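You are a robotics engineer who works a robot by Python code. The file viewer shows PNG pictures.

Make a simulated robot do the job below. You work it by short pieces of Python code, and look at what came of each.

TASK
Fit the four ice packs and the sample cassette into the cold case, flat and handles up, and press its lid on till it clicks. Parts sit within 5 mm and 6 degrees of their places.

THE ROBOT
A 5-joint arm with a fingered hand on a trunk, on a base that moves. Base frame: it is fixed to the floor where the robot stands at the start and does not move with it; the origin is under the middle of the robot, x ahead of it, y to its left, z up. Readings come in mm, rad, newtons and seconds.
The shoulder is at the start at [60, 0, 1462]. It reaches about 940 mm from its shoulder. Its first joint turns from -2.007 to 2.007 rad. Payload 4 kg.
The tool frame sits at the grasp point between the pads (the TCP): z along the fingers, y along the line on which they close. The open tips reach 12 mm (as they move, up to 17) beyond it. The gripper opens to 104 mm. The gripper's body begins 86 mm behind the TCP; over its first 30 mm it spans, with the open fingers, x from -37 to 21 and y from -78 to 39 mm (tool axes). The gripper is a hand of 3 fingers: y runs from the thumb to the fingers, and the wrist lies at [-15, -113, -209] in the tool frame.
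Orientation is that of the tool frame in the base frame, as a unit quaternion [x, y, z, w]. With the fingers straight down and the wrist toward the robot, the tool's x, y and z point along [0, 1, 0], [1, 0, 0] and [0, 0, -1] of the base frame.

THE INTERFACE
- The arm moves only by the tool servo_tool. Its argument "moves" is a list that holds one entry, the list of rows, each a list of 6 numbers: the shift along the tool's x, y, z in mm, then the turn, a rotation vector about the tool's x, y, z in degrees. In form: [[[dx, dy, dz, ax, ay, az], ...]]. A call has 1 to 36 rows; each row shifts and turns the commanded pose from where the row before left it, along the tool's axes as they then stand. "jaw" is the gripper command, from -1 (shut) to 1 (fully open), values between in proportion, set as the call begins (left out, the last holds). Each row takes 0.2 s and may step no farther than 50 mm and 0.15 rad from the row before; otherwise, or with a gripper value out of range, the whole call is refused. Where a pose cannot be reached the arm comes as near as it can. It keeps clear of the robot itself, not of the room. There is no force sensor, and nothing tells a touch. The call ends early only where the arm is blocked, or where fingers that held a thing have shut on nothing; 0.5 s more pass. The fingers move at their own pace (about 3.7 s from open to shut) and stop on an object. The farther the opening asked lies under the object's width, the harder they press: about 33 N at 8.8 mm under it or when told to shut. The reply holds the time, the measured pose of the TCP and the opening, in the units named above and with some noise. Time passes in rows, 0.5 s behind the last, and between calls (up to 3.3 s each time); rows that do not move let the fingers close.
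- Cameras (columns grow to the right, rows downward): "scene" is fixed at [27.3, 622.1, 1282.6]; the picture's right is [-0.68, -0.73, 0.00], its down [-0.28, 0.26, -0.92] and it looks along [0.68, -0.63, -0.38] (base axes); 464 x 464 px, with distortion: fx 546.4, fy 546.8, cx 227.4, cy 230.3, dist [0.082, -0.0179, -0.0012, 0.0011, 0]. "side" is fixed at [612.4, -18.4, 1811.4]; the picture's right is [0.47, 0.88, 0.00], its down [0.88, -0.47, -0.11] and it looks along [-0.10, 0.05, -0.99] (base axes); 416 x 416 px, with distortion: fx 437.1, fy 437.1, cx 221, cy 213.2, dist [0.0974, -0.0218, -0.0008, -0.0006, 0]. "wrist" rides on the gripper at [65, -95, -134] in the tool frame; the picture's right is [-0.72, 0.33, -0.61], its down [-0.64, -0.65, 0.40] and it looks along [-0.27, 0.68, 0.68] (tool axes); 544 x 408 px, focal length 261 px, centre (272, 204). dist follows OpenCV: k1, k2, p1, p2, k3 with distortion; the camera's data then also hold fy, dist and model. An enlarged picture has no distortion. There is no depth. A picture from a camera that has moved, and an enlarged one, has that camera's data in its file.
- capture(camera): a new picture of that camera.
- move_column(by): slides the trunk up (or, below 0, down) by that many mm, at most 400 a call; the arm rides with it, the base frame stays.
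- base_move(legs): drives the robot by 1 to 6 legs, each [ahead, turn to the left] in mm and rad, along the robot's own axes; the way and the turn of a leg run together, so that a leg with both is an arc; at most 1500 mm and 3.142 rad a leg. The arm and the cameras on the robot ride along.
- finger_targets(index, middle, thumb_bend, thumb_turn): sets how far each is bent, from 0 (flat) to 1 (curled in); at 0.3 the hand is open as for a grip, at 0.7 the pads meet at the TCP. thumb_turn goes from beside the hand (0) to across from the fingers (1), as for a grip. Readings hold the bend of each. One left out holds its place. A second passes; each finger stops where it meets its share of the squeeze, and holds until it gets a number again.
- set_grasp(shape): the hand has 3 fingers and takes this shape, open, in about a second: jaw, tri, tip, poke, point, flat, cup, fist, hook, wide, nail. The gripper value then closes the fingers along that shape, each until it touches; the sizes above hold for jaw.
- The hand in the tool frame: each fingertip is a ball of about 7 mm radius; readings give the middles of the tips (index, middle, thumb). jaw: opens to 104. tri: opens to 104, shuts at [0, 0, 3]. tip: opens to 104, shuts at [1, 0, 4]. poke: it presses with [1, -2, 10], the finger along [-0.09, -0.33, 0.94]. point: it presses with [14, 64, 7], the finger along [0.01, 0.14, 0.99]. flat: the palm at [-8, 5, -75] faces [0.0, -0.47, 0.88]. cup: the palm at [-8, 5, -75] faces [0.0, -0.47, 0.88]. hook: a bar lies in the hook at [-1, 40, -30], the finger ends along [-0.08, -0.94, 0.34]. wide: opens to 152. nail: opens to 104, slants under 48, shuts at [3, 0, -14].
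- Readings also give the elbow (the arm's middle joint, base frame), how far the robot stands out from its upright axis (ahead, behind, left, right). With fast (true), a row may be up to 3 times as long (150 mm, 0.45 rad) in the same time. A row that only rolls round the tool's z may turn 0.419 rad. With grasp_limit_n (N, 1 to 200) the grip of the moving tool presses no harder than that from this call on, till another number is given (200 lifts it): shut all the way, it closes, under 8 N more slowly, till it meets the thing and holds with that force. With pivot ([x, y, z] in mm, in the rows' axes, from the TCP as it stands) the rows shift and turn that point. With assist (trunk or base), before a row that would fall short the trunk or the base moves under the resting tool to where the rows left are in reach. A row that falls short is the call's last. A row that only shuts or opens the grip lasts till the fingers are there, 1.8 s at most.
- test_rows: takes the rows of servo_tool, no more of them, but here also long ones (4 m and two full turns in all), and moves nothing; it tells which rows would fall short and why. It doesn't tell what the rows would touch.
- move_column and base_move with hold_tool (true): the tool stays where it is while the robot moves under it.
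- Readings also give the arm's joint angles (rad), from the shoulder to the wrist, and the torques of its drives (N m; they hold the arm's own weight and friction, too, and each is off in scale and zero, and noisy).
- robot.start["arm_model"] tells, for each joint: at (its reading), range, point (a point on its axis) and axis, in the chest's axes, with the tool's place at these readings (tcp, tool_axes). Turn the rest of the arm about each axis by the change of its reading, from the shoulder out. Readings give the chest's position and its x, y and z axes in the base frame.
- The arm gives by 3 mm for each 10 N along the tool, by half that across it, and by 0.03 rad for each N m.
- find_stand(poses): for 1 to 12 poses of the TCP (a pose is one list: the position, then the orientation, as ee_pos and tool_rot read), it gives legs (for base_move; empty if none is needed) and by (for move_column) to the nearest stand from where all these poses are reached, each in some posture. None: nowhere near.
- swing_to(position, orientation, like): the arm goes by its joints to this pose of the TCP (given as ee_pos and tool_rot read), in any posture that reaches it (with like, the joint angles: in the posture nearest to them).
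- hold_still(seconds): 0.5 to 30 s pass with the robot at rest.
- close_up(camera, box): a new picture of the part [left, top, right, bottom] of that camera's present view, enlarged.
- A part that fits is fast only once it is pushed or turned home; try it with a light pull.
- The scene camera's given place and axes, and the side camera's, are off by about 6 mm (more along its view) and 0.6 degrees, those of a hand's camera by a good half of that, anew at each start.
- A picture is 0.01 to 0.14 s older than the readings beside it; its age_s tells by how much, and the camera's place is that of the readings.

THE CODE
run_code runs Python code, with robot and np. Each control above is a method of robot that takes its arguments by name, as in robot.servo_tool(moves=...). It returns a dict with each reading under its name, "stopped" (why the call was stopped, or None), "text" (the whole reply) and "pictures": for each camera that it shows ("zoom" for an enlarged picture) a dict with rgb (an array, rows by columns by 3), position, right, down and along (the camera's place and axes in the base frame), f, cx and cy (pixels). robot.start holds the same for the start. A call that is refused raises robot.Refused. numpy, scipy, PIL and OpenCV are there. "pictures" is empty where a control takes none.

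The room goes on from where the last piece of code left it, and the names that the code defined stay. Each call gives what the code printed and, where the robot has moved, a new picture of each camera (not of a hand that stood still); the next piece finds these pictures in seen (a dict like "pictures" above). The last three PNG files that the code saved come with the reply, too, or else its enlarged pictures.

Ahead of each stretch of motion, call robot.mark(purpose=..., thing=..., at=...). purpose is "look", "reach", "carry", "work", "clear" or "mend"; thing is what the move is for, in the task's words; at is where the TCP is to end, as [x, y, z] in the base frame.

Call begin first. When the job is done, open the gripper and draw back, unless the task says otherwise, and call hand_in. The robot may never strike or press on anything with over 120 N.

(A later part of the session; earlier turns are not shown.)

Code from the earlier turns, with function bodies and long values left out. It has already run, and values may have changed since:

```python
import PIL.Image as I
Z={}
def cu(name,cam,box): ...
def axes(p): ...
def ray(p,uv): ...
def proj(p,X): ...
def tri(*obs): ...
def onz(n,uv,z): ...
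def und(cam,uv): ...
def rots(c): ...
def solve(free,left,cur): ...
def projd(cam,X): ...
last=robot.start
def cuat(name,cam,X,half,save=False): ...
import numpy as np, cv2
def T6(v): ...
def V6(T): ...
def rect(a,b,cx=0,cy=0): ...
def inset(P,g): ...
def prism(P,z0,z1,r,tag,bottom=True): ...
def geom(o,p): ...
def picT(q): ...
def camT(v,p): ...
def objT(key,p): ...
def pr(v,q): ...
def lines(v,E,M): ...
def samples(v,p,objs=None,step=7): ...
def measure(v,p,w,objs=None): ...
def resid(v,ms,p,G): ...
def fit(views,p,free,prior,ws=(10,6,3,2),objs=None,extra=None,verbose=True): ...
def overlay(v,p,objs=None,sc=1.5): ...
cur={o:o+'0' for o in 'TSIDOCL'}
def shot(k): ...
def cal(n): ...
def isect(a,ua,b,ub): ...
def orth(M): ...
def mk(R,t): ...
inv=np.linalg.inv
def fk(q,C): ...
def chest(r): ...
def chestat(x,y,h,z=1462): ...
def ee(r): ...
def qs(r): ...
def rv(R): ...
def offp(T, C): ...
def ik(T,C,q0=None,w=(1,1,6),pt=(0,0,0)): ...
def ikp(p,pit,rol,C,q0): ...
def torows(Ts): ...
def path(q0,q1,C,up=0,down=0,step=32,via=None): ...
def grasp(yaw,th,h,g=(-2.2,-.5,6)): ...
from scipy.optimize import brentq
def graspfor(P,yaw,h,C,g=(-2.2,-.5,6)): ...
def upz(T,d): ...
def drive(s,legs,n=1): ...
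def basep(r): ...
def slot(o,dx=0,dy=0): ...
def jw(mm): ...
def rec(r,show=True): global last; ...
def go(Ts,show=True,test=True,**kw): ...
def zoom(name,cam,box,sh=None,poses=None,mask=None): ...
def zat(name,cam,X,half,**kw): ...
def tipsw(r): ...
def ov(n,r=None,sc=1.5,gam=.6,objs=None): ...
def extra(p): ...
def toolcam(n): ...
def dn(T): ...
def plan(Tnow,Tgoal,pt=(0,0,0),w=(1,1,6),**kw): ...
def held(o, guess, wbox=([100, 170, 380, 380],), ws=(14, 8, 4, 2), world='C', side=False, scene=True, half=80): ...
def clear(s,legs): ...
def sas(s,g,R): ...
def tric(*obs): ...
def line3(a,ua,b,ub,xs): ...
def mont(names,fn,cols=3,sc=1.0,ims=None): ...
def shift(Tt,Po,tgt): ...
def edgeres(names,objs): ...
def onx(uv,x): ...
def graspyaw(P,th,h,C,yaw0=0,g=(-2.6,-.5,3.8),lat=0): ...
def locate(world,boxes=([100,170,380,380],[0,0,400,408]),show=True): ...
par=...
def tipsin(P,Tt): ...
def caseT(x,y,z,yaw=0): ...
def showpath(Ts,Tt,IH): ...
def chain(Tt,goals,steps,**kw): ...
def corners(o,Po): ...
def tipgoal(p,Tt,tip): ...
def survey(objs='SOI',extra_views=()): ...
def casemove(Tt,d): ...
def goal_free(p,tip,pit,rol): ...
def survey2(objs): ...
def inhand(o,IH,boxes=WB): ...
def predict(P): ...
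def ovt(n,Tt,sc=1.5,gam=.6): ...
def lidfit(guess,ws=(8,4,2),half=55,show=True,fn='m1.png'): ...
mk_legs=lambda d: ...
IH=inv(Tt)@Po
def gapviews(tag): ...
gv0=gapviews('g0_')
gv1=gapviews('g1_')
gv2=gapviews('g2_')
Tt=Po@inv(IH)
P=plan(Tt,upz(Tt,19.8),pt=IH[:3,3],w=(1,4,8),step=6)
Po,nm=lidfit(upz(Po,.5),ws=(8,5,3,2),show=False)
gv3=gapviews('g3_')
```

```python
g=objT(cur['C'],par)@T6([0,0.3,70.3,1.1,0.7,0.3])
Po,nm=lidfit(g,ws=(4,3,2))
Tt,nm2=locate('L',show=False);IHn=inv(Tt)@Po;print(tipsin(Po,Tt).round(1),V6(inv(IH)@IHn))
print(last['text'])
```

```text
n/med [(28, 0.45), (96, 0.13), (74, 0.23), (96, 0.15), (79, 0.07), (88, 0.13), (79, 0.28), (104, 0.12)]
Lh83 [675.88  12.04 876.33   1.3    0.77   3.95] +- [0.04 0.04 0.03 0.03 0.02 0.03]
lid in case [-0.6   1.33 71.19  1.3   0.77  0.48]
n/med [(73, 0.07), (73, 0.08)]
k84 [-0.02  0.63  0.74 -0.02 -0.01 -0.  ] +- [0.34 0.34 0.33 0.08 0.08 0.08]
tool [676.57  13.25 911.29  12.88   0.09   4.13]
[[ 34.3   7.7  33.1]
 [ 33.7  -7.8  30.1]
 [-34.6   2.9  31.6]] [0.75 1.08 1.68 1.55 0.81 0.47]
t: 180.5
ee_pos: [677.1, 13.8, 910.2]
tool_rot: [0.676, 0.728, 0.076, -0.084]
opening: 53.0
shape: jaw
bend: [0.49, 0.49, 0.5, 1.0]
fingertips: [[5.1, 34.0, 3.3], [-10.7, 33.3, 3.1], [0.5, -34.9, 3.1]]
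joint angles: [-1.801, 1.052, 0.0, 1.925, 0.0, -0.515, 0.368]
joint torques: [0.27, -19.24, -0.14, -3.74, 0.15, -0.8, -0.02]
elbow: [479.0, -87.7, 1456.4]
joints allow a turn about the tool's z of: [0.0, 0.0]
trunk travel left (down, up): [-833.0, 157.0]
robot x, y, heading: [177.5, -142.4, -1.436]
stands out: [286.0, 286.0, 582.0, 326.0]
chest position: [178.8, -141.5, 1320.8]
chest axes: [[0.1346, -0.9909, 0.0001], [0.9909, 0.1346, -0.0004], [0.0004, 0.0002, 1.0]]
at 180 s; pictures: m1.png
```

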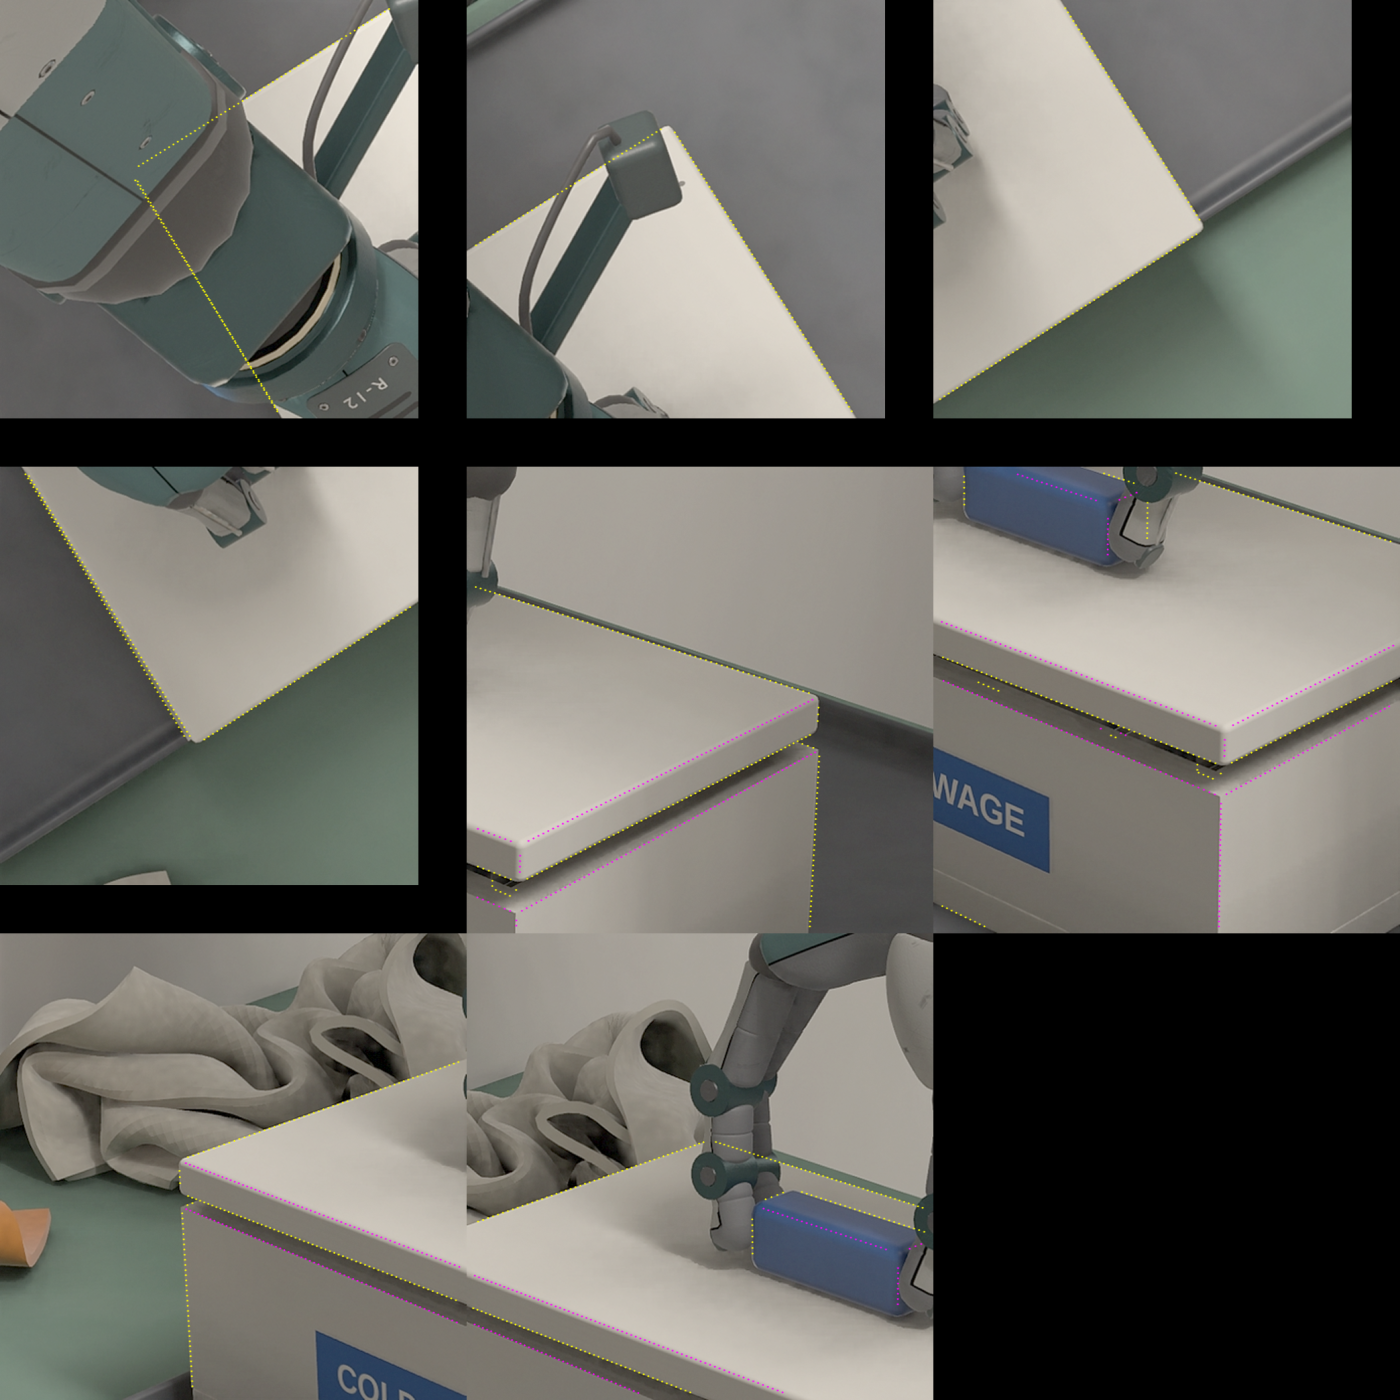

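```python
IH=IHn
for yaw in (-0.5,-0.3,0,0.3,0.5):
    Gh=caseT(0,0,86,yaw)@inv(IH);print(yaw,offp(Gh,chest(last)))
    P=plan(Tt,Gh,pt=IH[:3,3],w=(1,4,8),step=8)
s=basep(last);Gh=caseT(0,0,86,0)@inv(IH);d=brentq(lambda d:offp(Gh,chestat(*drive(s,[[d,0]])[-1],1321)),-100,100);print(d)
```

```text
-0.5 -27.44457637652677
ik [-1.8   1.01  1.96 -0.53  0.38] [ 0.   -0.    0.    2.18  0.05  0.03]
-0.3 -25.59026625242049
ik [-1.8   1.01  1.96 -0.53  0.38] [ 0.   -0.    0.    2.02  0.05  0.03]
0 -22.80768135679928
ik [-1.8   1.01  1.96 -0.53  0.37] [ 0.   -0.    0.    1.79  0.04  0.02]
0.3 -20.023820622280326
ik [-1.8   1.01  1.96 -0.52  0.37] [ 0.   -0.    0.    1.56  0.04  0.02]
0.5 -18.16724235452756
ik [-1.8   1.01  1.96 -0.52  0.36] [ 0.   -0.    0.    1.41  0.03  0.02]
-23.206565237005492
at 180 s; pictures: none, as the robot has not moved
```

```python
robot.mark(purpose='work',thing='lid of the cold case',at=(caseT(0,0,66.1)@inv(IH))[:3,3].round().tolist())
G1=caseT(0,0.5,85,0.2)@inv(IH);G2=caseT(0,0.5,72,0.2)@inv(IH)
P=chain(Tt,[G1,G2],[dict(step=10),dict(step=8)],pt=IH[:3,3],w=(1,4,8));showpath(P,Tt,IH)
go(P)
Po,nm=lidfit(predict(P),ws=(5,3,2))
Tt=Po@inv(IH)
```

```text
ik [-1.8   1.02  1.96 -0.53  0.37] [ 0.   -0.    0.    1.68  0.04  0.02]
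ik [-1.8   1.05  1.93 -0.54  0.37] [ 0.   -0.    0.    1.68  0.04  0.02]
[[-0.5, 1.4, 71.2], [-0.2, 1.0, 78.1], [0.1, 0.6, 85.0], [0.1, 0.6, 81.1], [0.1, 0.6, 75.9], [0.1, 0.6, 72.0]]
t 182.0 stop None ee [675.4   13.1  911.2   13.38  -0.71   4.  ] open 53.0 tips [[5.1, 34.0, 3.3], [-10.7, 33.3, 3.1], [0.5, -34.9, 3.1]] base [ 178.8  -141.6   -82.26] zc 1320.8 q [-1.799, 1.054, 1.934, -0.539, 0.372] tq [-0.08, -19.24, -0.28, -3.41, 0.05, -0.8, 0.03]
n/med [(28, 0.33), (95, 0.15), (71, 0.15), (96, 0.12), (79, 0.1), (87, 0.19), (80, 0.26), (102, 0.23)]
Lh85 [676.33  11.37 877.01   1.65   0.06   3.7 ] +- [0.04 0.04 0.03 0.03 0.02 0.03]
lid in case [-0.2   0.63 71.87  1.65  0.06  0.23]
at 182 s; pictures: scene, wrist, side, m1.png
```

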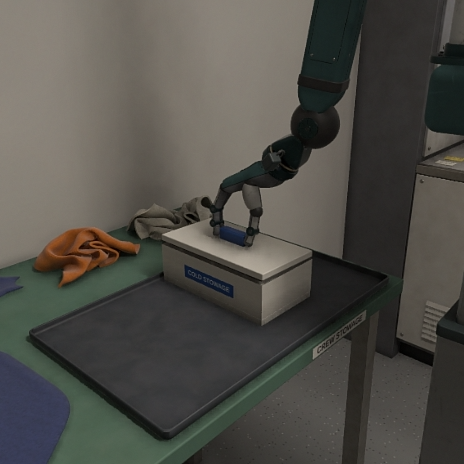

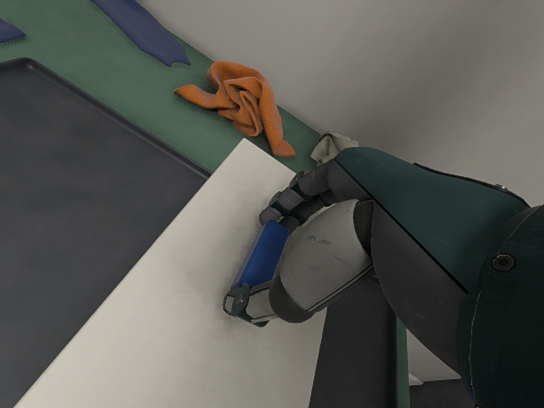

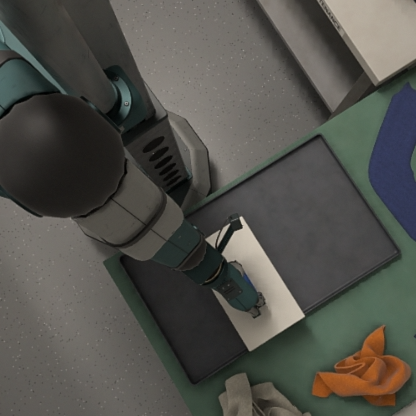

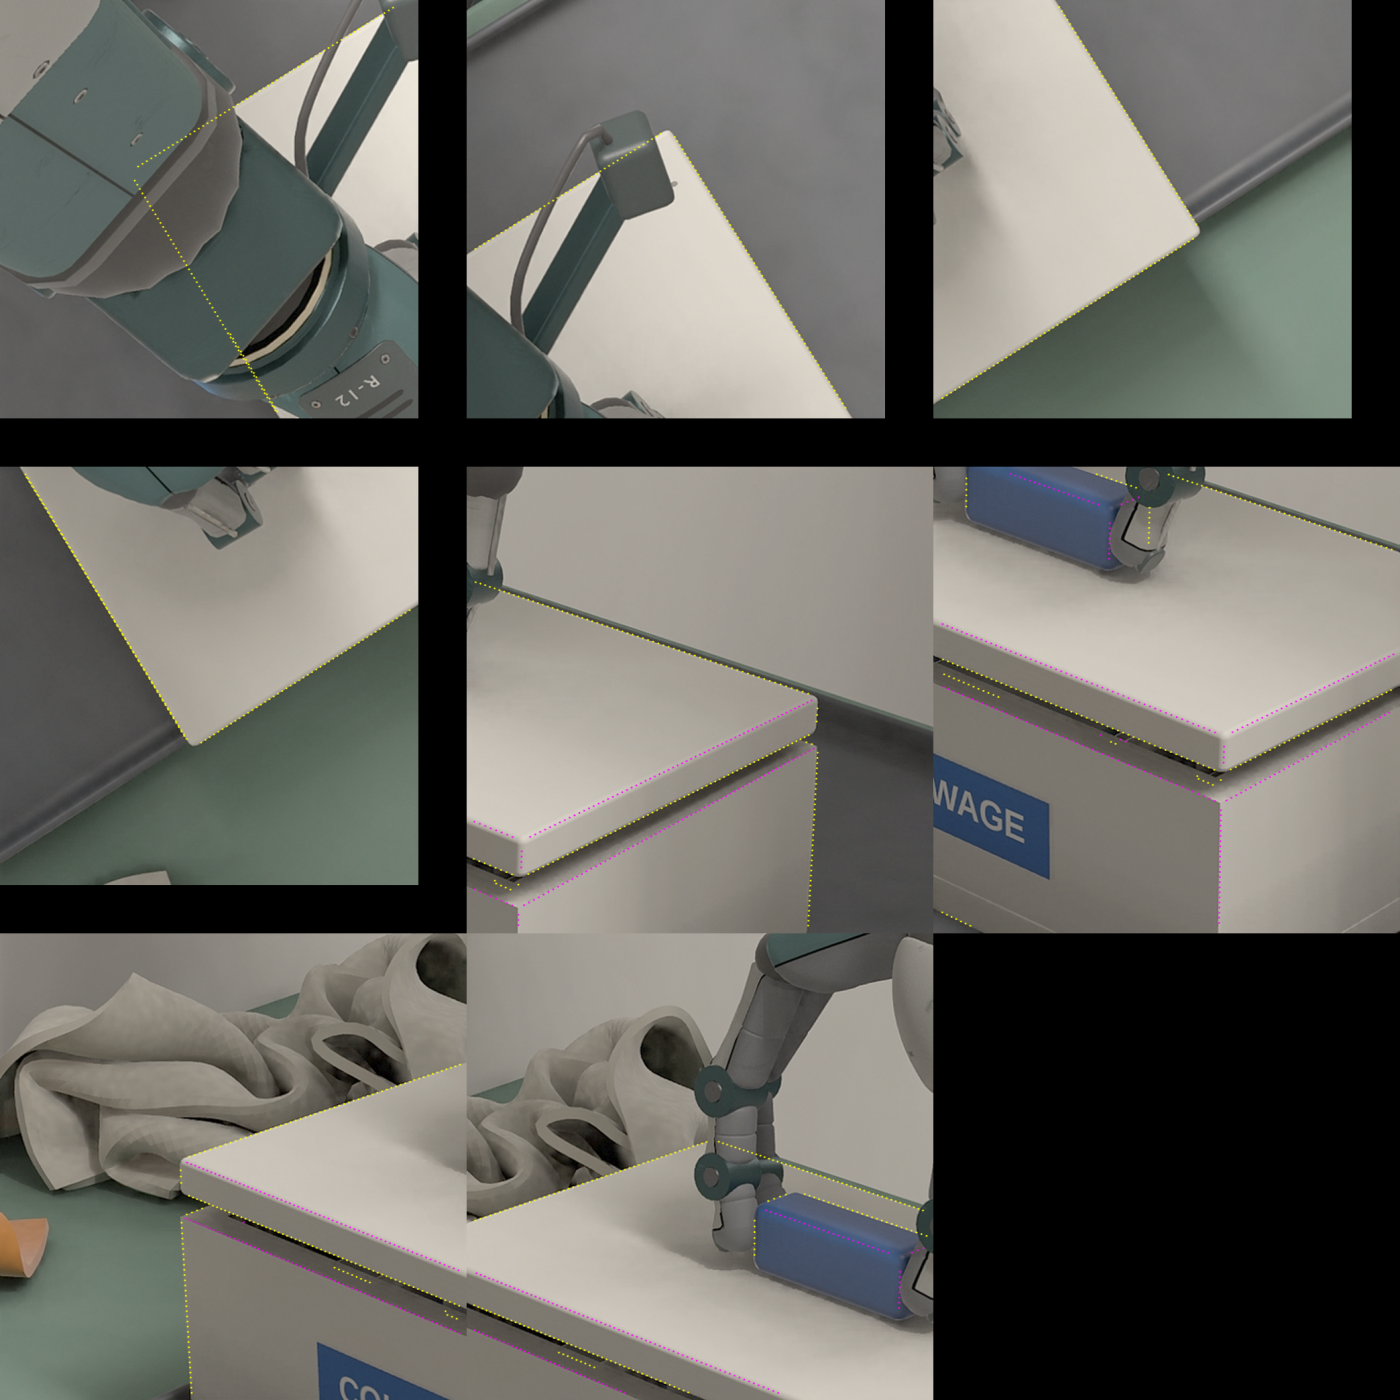

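```python
P=plan(Tt,shift(Tt,Po,[0,0.5,66.0]),pt=IH[:3,3],w=(1,4,8),step=4)
go(P)
zc=66.0
Po,nm=lidfit(objT(cur['C'],par)@T6([0,0.1,67.3,.4,0,0.3]),ws=(5,3,2),show=False)
gv4=gapviews('g4_')
mont(None,'m1.png',3,ims=[cv2.resize(i,None,fx=2.5,fy=2.5,interpolation=cv2.INTER_CUBIC) for i in gv0+gv4])
```

```text
ik [-1.8   1.07  1.92 -0.54  0.37] [-0.    0.   -0.   -0.02 -0.   -0.  ]
t 182.5 stop None ee [677.7   13.7  907.1   13.38  -0.71   4.  ] open 53.0 tips [[5.1, 34.0, 3.3], [-10.7, 33.3, 3.1], [0.5, -34.9, 3.1]] base [ 178.7  -141.5   -82.26] zc 1320.9 q [-1.799, 1.068, 1.923, -0.543, 0.372] tq [0.8, -17.98, -0.14, -3.23, 0.05, -0.66, -0.12]
n/med [(30, 0.37), (97, 0.25), (74, 0.32), (95, 0.17), (80, 0.09), (88, 0.17), (79, 0.26), (106, 0.2)]
Lh86 [676.51  10.71 872.45  -0.03   0.05   3.7 ] +- [0.04 0.04 0.03 0.03 0.02 0.03]
lid in case [-0.06 -0.04 67.32 -0.03  0.05  0.23]
at 183 s; pictures: scene, wrist, side, m1.png
```

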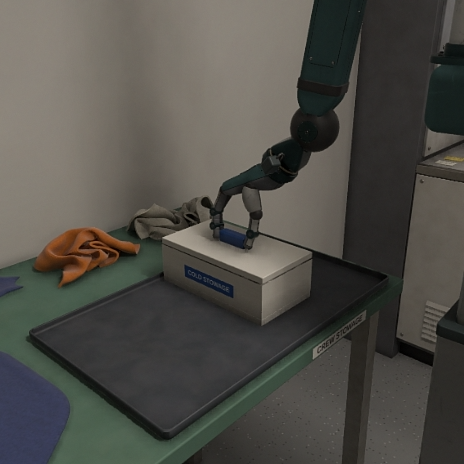

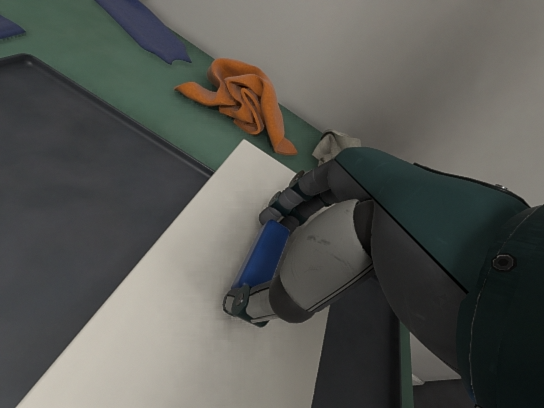

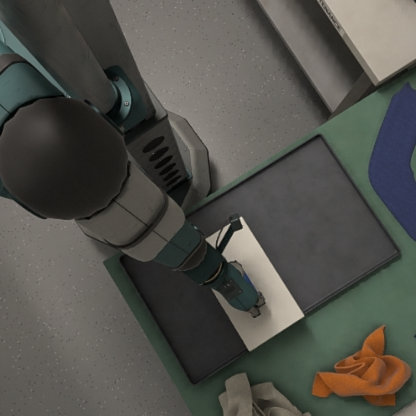

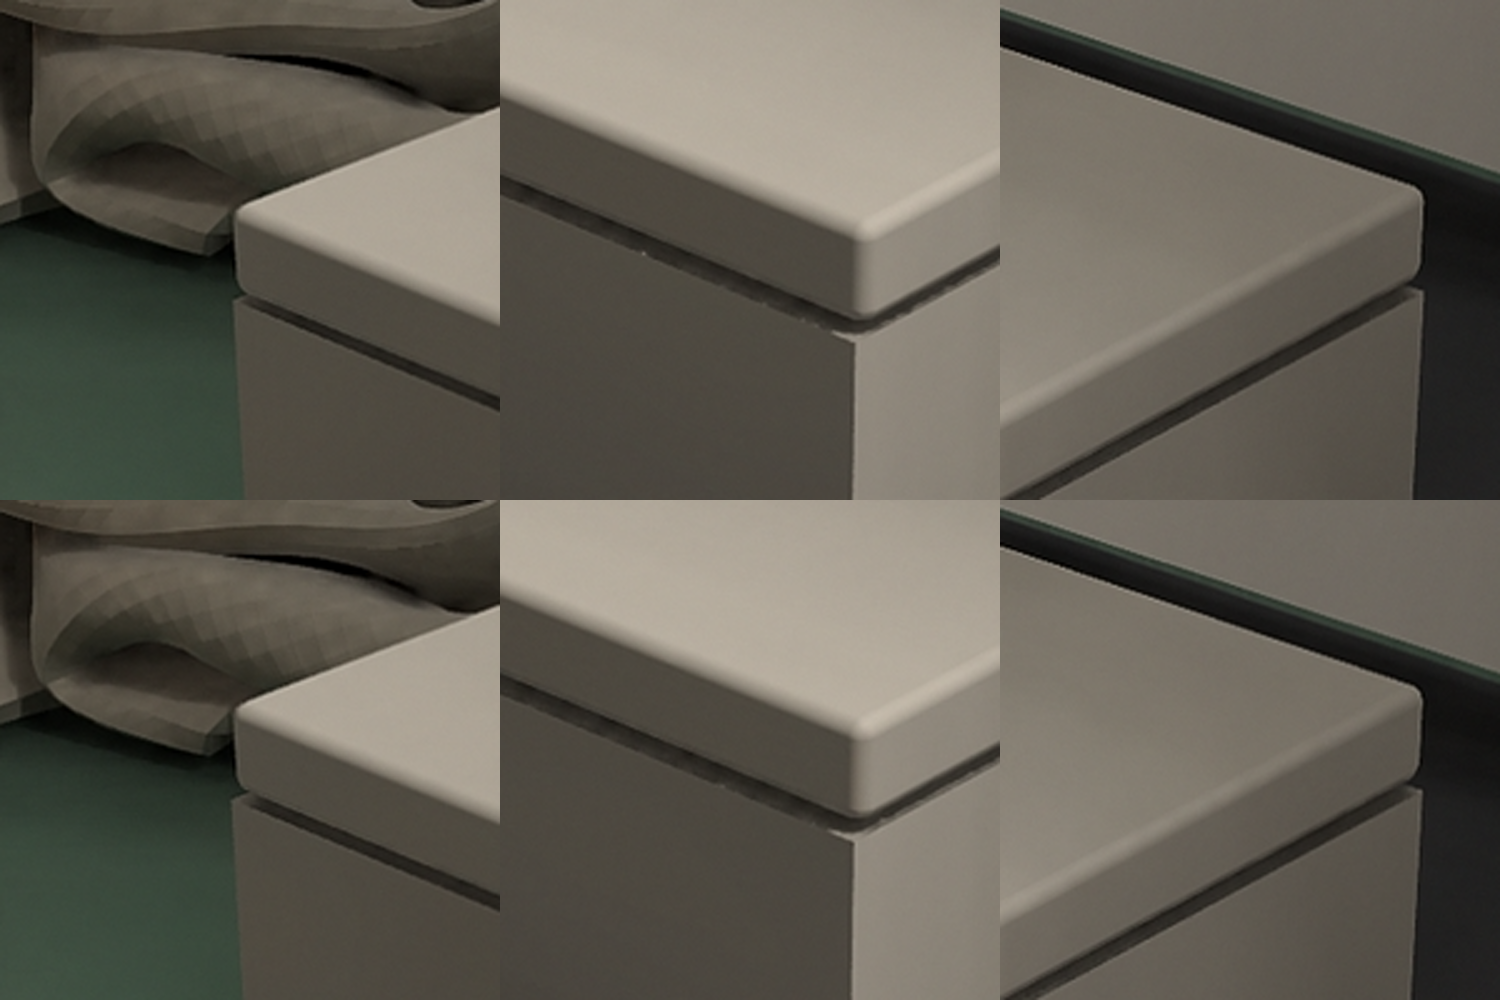

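```python
def vmove(dz,step=4):
    global zc
    T=ee(last);P=plan(T,upz(T,dz),pt=IH[:3,3],w=(1,4,8),step=step);go(P);zc+=dz
    tq=last['joint torques'];print('zc',zc,'F',round((tq[1]+19.2)/.52,1),round((tq[5]+.85)/.115,1))
vmove(-13)
Po,nm=lidfit(objT(cur['C'],par)@T6([0,0,66.5,0,0,0.23]),ws=(5,3,2),show=False)
gv5=gapviews('g5_')
mont(None,'m1.png',3,ims=[cv2.resize(i,None,fx=2.5,fy=2.5,interpolation=cv2.INTER_CUBIC) for i in gv4+gv5])
```

```text
ik [-1.8   1.11  1.9  -0.56  0.37] [ 0. -0.  0.  0.  0.  0.]
t 183.7 stop None ee [677.8   13.2  904.    13.53  -1.21   4.02] open 53.6 tips [[5.5, 33.4, 5.0], [-10.2, 34.0, 3.2], [0.2, -36.5, 3.7]] base [ 176.4  -142.7   -82.27] zc 1321.0 q [-1.798, 1.084, 1.911, -0.553, 0.37] tq [0.82, -5.22, 0.16, 0.73, 0.08, 2.07, -0.42]
zc 53.0 F 26.9 25.4
n/med [(30, 0.38), (96, 0.32), (71, 0.27), (96, 0.24), (79, 0.08), (88, 0.16), (79, 0.25), (105, 0.15)]
Lh87 [676.75  10.74 871.31  -0.04   0.06   3.62] +- [0.04 0.04 0.03 0.03 0.02 0.03]
lid in case [ 0.19 -0.03 66.17 -0.04  0.06  0.15]
at 184 s; pictures: scene, wrist, side, m1.png
```

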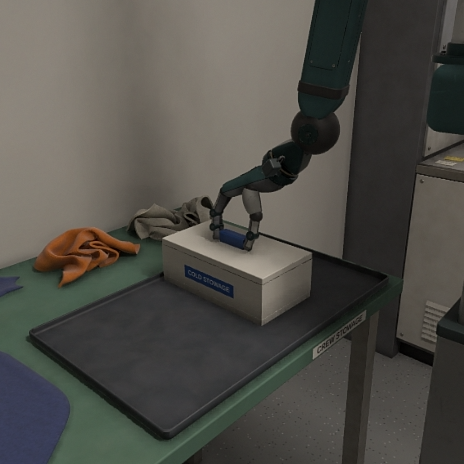

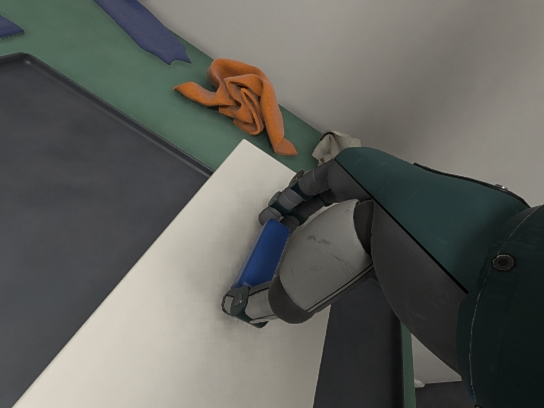

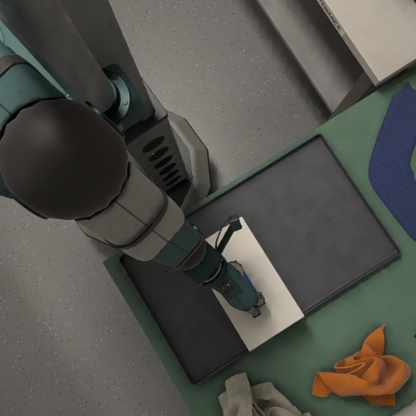

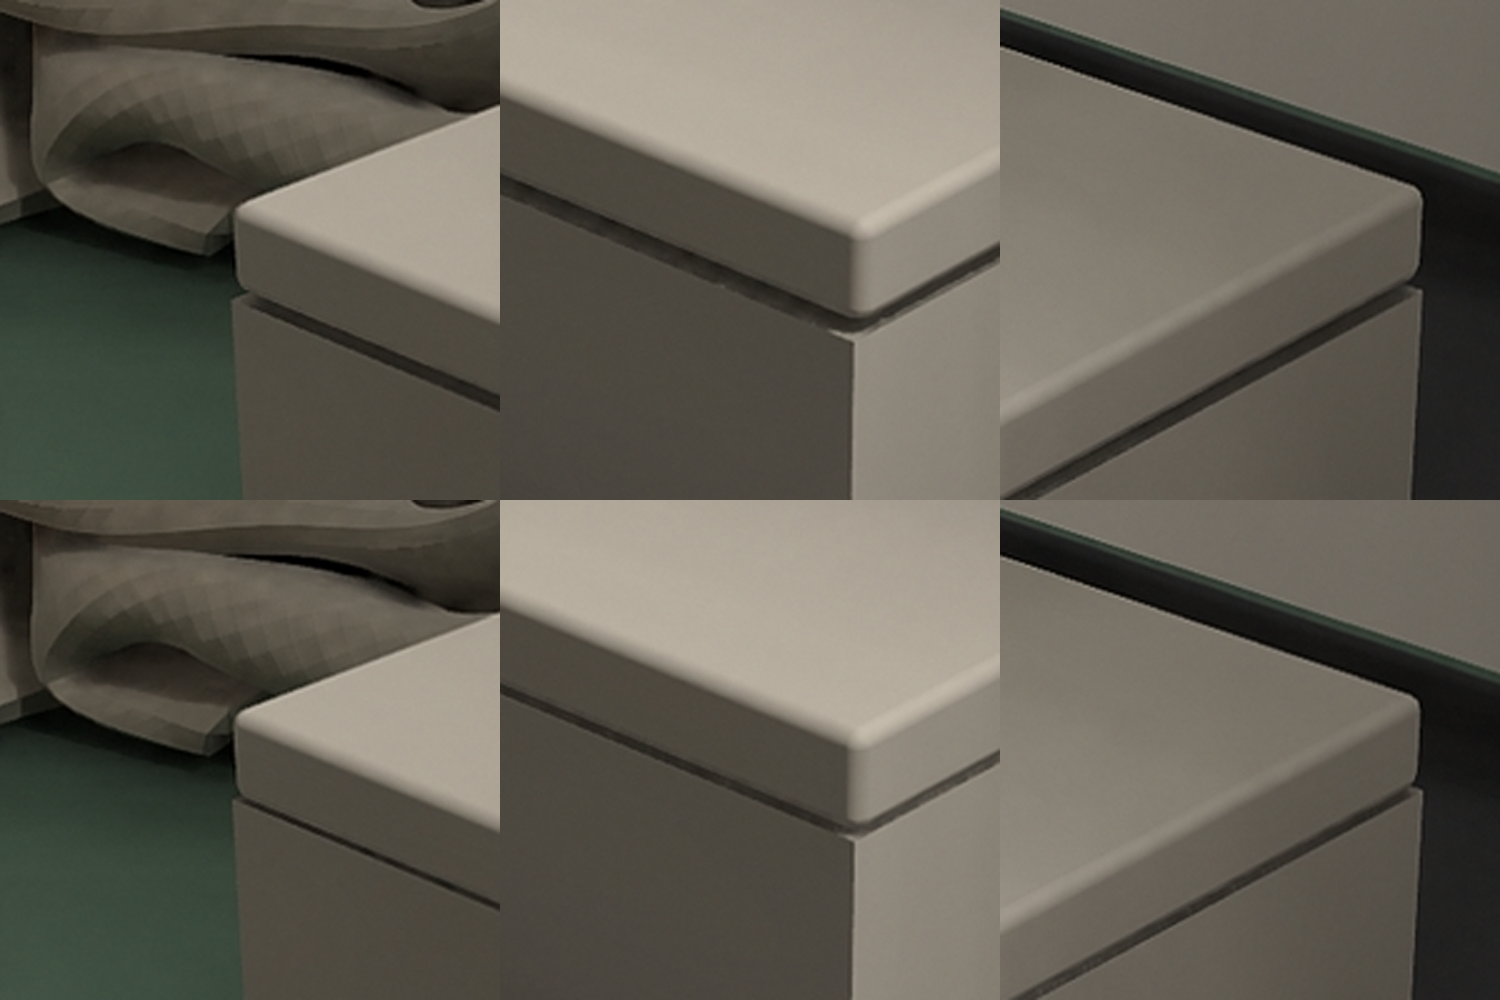

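```python
vmove(13.6,step=5)
Po,nm=lidfit(objT(cur['C'],par)@T6([0,0,66.6,0,0,0.2]),ws=(5,3,2),show=False)
gv6=gapviews('g6_')
mont(None,'m1.png',3,ims=[cv2.resize(i,None,fx=2.5,fy=2.5,interpolation=cv2.INTER_CUBIC) for i in gv5+gv6])
```

```text
ik [-1.8   1.05  1.93 -0.54  0.37] [-0.  0. -0. -0. -0. -0.]
t 184.7 stop None ee [677.9   12.9  906.7   13.3   -0.63   4.01] open 53.5 tips [[6.0, 34.3, 2.9], [-10.2, 34.0, 3.2], [0.2, -36.5, 3.7]] base [ 178.6  -141.6   -82.25] zc 1320.3 q [-1.798, 1.07, 1.923, -0.545, 0.368] tq [1.29, -18.73, 0.14, -2.36, 0.04, -0.66, -0.1]
zc 66.6 F 0.9 1.7
n/med [(30, 0.47), (96, 0.38), (72, 0.27), (96, 0.18), (79, 0.12), (88, 0.2), (79, 0.26), (104, 0.16)]
Lh88 [676.79  10.75 871.35  -0.03   0.06   3.6 ] +- [0.04 0.04 0.03 0.03 0.02 0.03]
lid in case [ 0.22 -0.01 66.21 -0.03  0.06  0.13]
at 185 s; pictures: scene, wrist, side, m1.png
```

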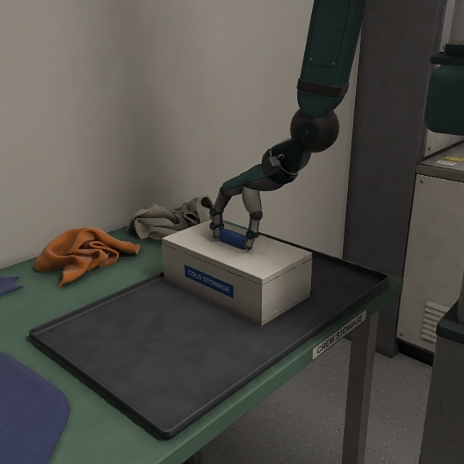

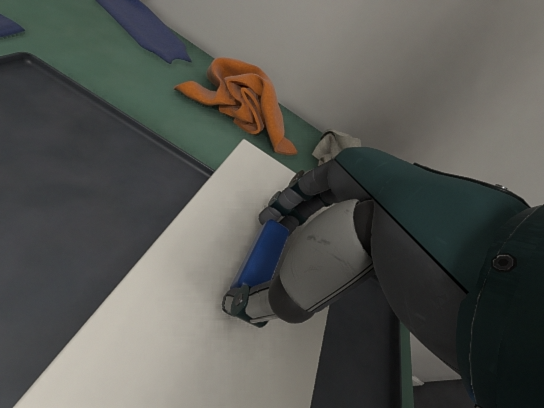

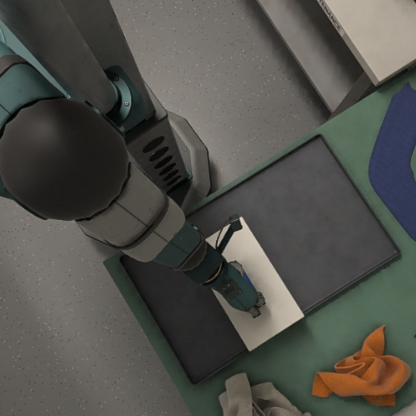

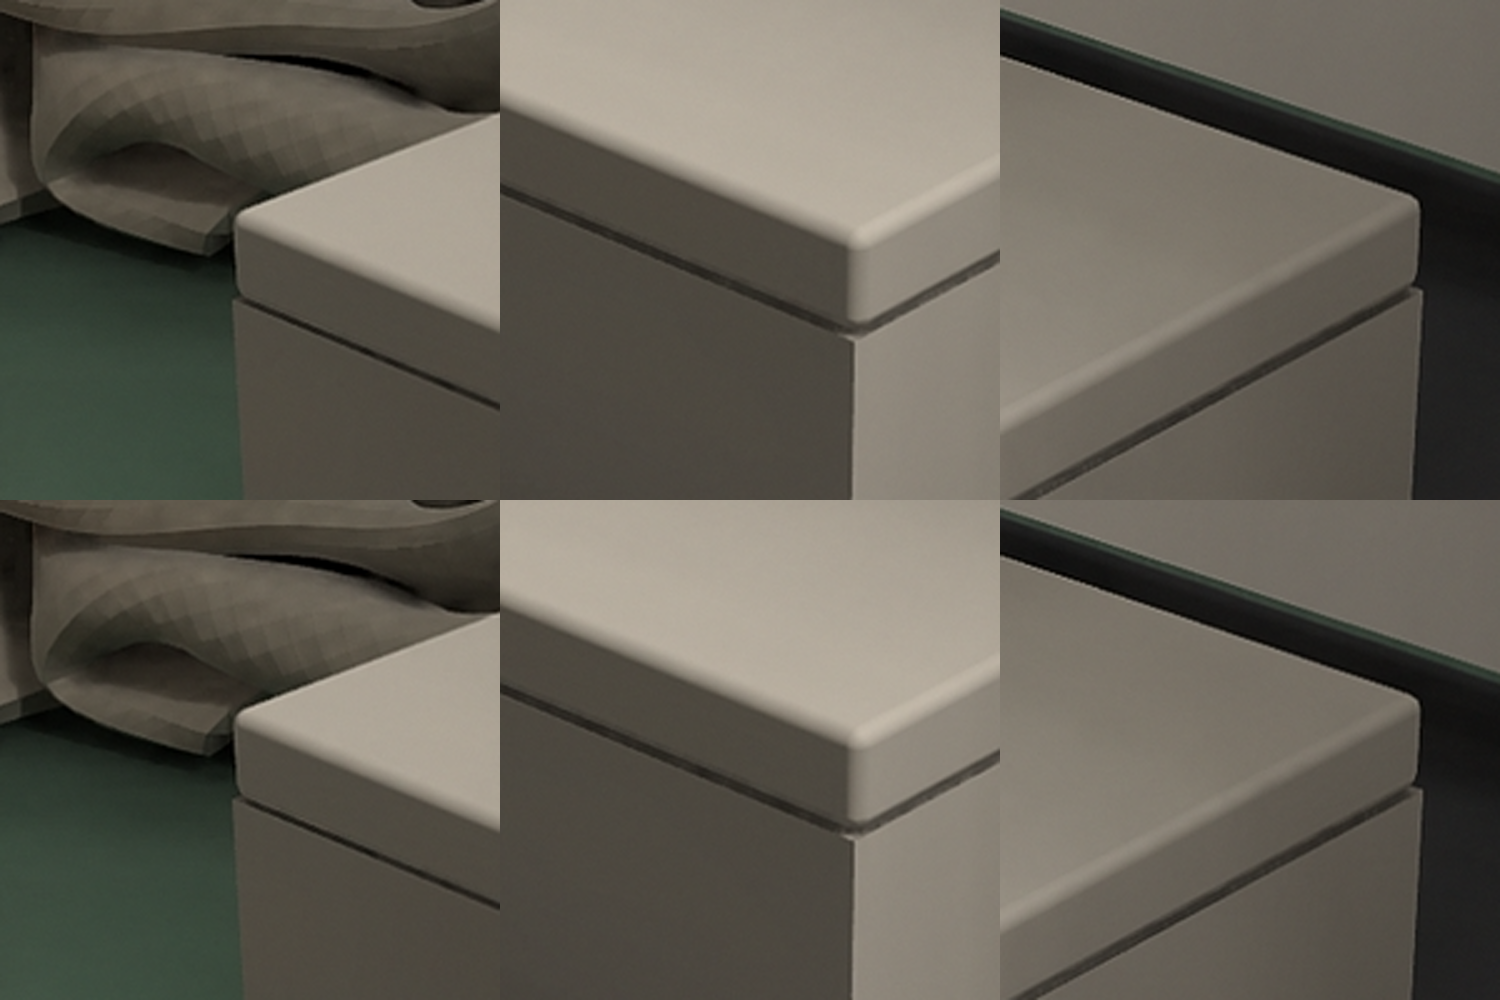

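```python
vmove(2.0,step=5)
Po,nm=lidfit(objT(cur['C'],par)@T6([0,0,66.8,0,0,0.2]),ws=(5,3,2),show=False)
gv7=gapviews('g7_')
mont(None,'m1.png',3,ims=[cv2.resize(i,None,fx=2.5,fy=2.5,interpolation=cv2.INTER_CUBIC) for i in gv6+gv7])
```

```text
ik [-1.8   1.06  1.93 -0.54  0.37] [-0.  0. -0. -0. -0. -0.]
t 185.1 stop None ee [677.6   12.8  907.1   13.3   -0.63   4.01] open 53.3 tips [[6.0, 34.3, 2.9], [-10.2, 34.0, 3.2], [1.7, -34.9, 3.2]] base [ 179.   -141.3   -82.26] zc 1320.5 q [-1.798, 1.068, 1.927, -0.546, 0.368] tq [1.7, -20.65, -0.1, -3.0, 0.16, -0.85, 0.06]
zc 68.6 F -2.8 0.0
n/med [(30, 0.45), (96, 0.35), (73, 0.24), (96, 0.18), (79, 0.13), (88, 0.2), (79, 0.26), (103, 0.16)]
Lh89 [676.78  10.74 871.35  -0.02   0.06   3.6 ] +- [0.04 0.04 0.03 0.03 0.02 0.03]
lid in case [ 0.21 -0.03 66.21 -0.02  0.06  0.13]
at 185 s; pictures: scene, wrist, side, m1.png
```

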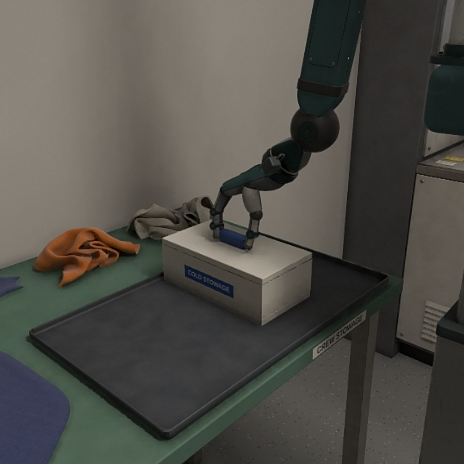

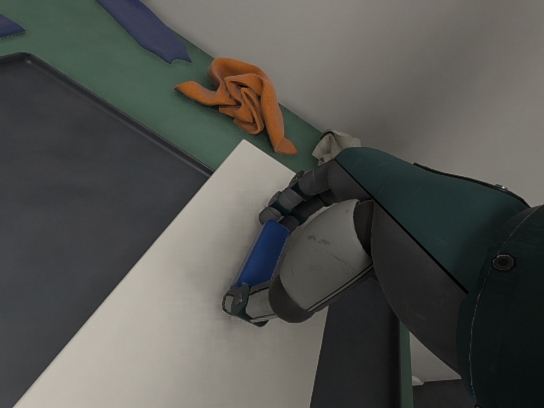

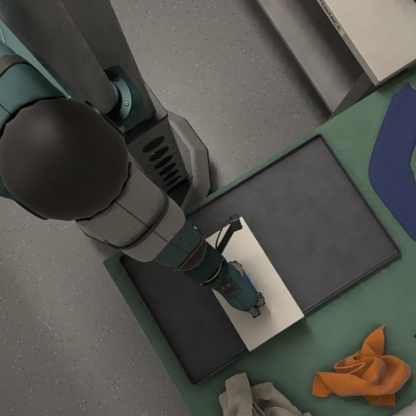

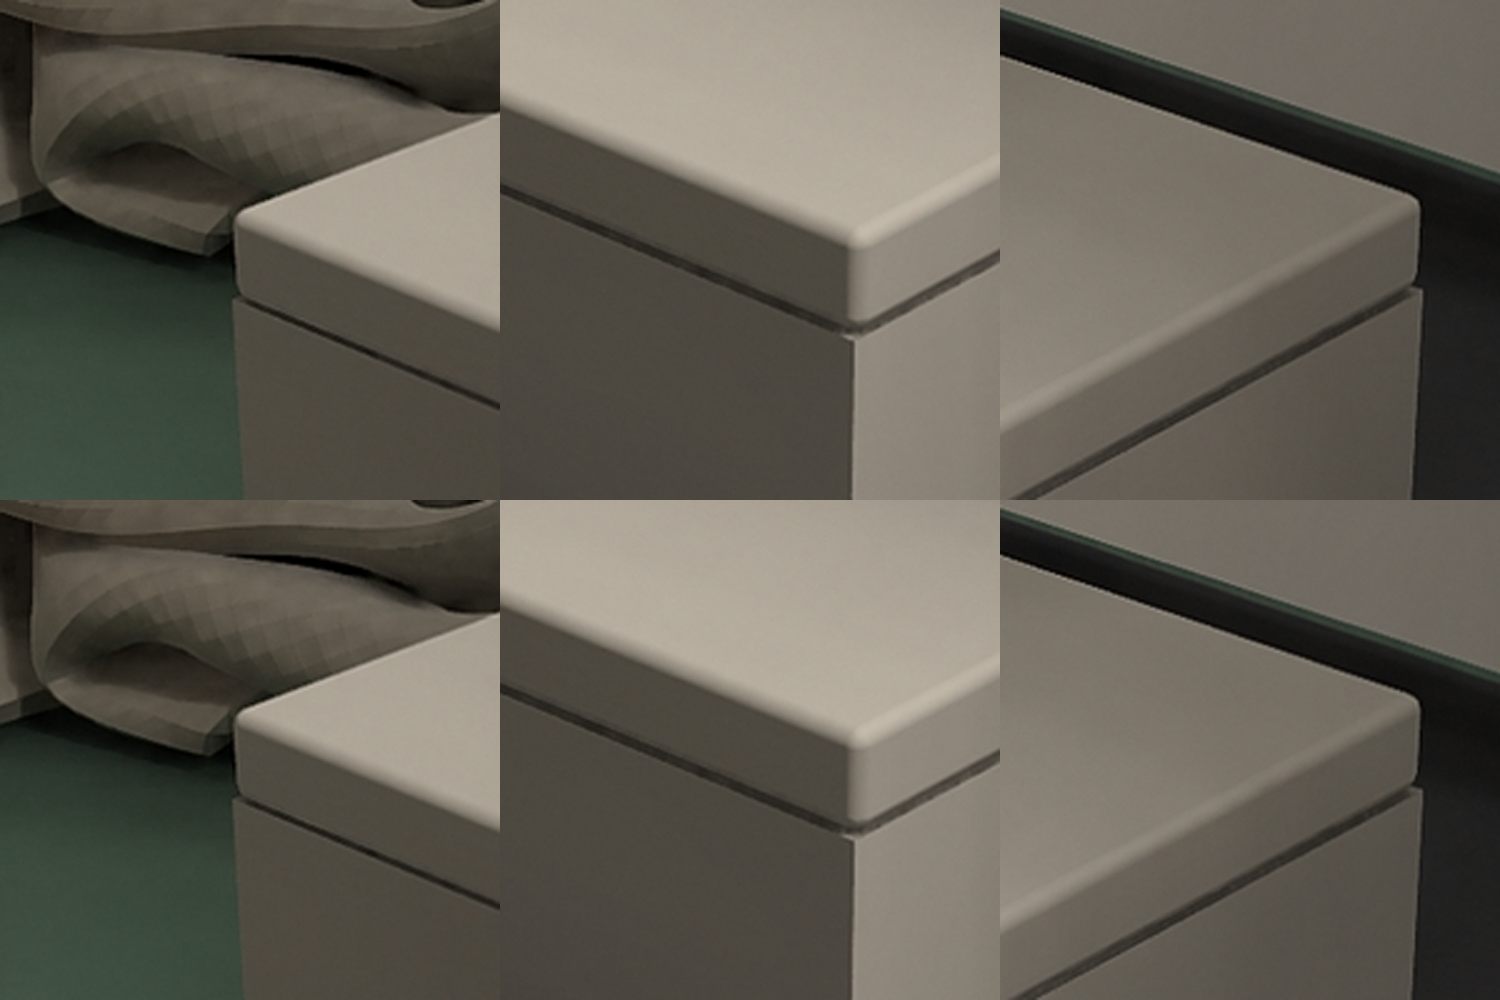

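```python
T=ee(last);Tg=upz(T,150);Tg[:3,3]+=[-40,-18,0]
robot.mark(purpose='clear',thing='lid of the cold case',at=Tg[:3,3].round().tolist())
P=plan(T,Tg,w=(1,1,1),up=40,step=30)
t=robot.test_rows(moves=[torows(P)]);print(t['text'])
if t['text'].startswith('every row'):
    r=rec(robot.servo_tool(moves=[[[0]*6]],jaw=jw(70)))
    go(P,jaw=1)
    Po,nm=lidfit(objT(cur['C'],par)@T6([0,0,66.6,0,0,0.2]),ws=(5,3,2),show=False)
    gv8=gapviews('g8_')
    mont(None,'m1.png',3,ims=[cv2.resize(i,None,fx=2.5,fy=2.5,interpolation=cv2.INTER_CUBIC) for i in gv4+gv8])
    zat('cLh','scene',(676,11,870),160);I.fromarray(Z['cLh']['rgb']).resize((928,928)).save('m2.png')
```

```text
ik [-1.79  0.58  2.25 -0.39  0.36] [-0.    0.   -0.   -0.14 -0.05 -0.12]
every row is in reach
fingertips at the last pose, as now bent (base frame): [[670.0, 3.0, 1057.0], [672.0, -12.0, 1054.0], [602.0, -6.0, 1055.0]]
t 186.1 stop None ee [677.2   11.8  907.2   13.22  -0.69   3.84] open 73.0 tips [[6.3, 42.0, 4.3], [-11.1, 42.5, 4.0], [-0.4, -43.5, 3.1]] base [ 178.4  -141.9   -82.28] zc 1320.6 q [-1.798, 1.065, 1.929, -0.543, 0.37] tq [-0.07, -18.24, 0.26, -3.15, 0.12, -0.65, -0.03]
t 187.9 stop None ee [ 636.5    -5.2  1060.2    13.29   -0.93    3.81] open 100.9 tips [[6.4, 57.6, 3.5], [-11.0, 59.9, 4.1], [0.5, -60.1, 1.5]] base [ 178.1  -141.9   -82.26] zc 1320.6 q [-1.792, 0.576, 2.255, -0.384, 0.367] tq [0.2, -13.85, -0.07, -4.07, 0.02, -0.64, 0.03]
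n/med [(35, 0.45), (100, 0.34), (78, 0.28), (104, 0.13), (79, 0.07), (88, 0.15), (79, 0.28), (124, 0.18)]
Lh90 [676.78  10.74 871.34  -0.03   0.06   3.61] +- [0.04 0.04 0.03 0.03 0.02 0.03]
lid in case [ 0.21 -0.02 66.2  -0.03  0.06  0.13]
at 188 s; pictures: scene, wrist, side, m1.png, m2.png
```

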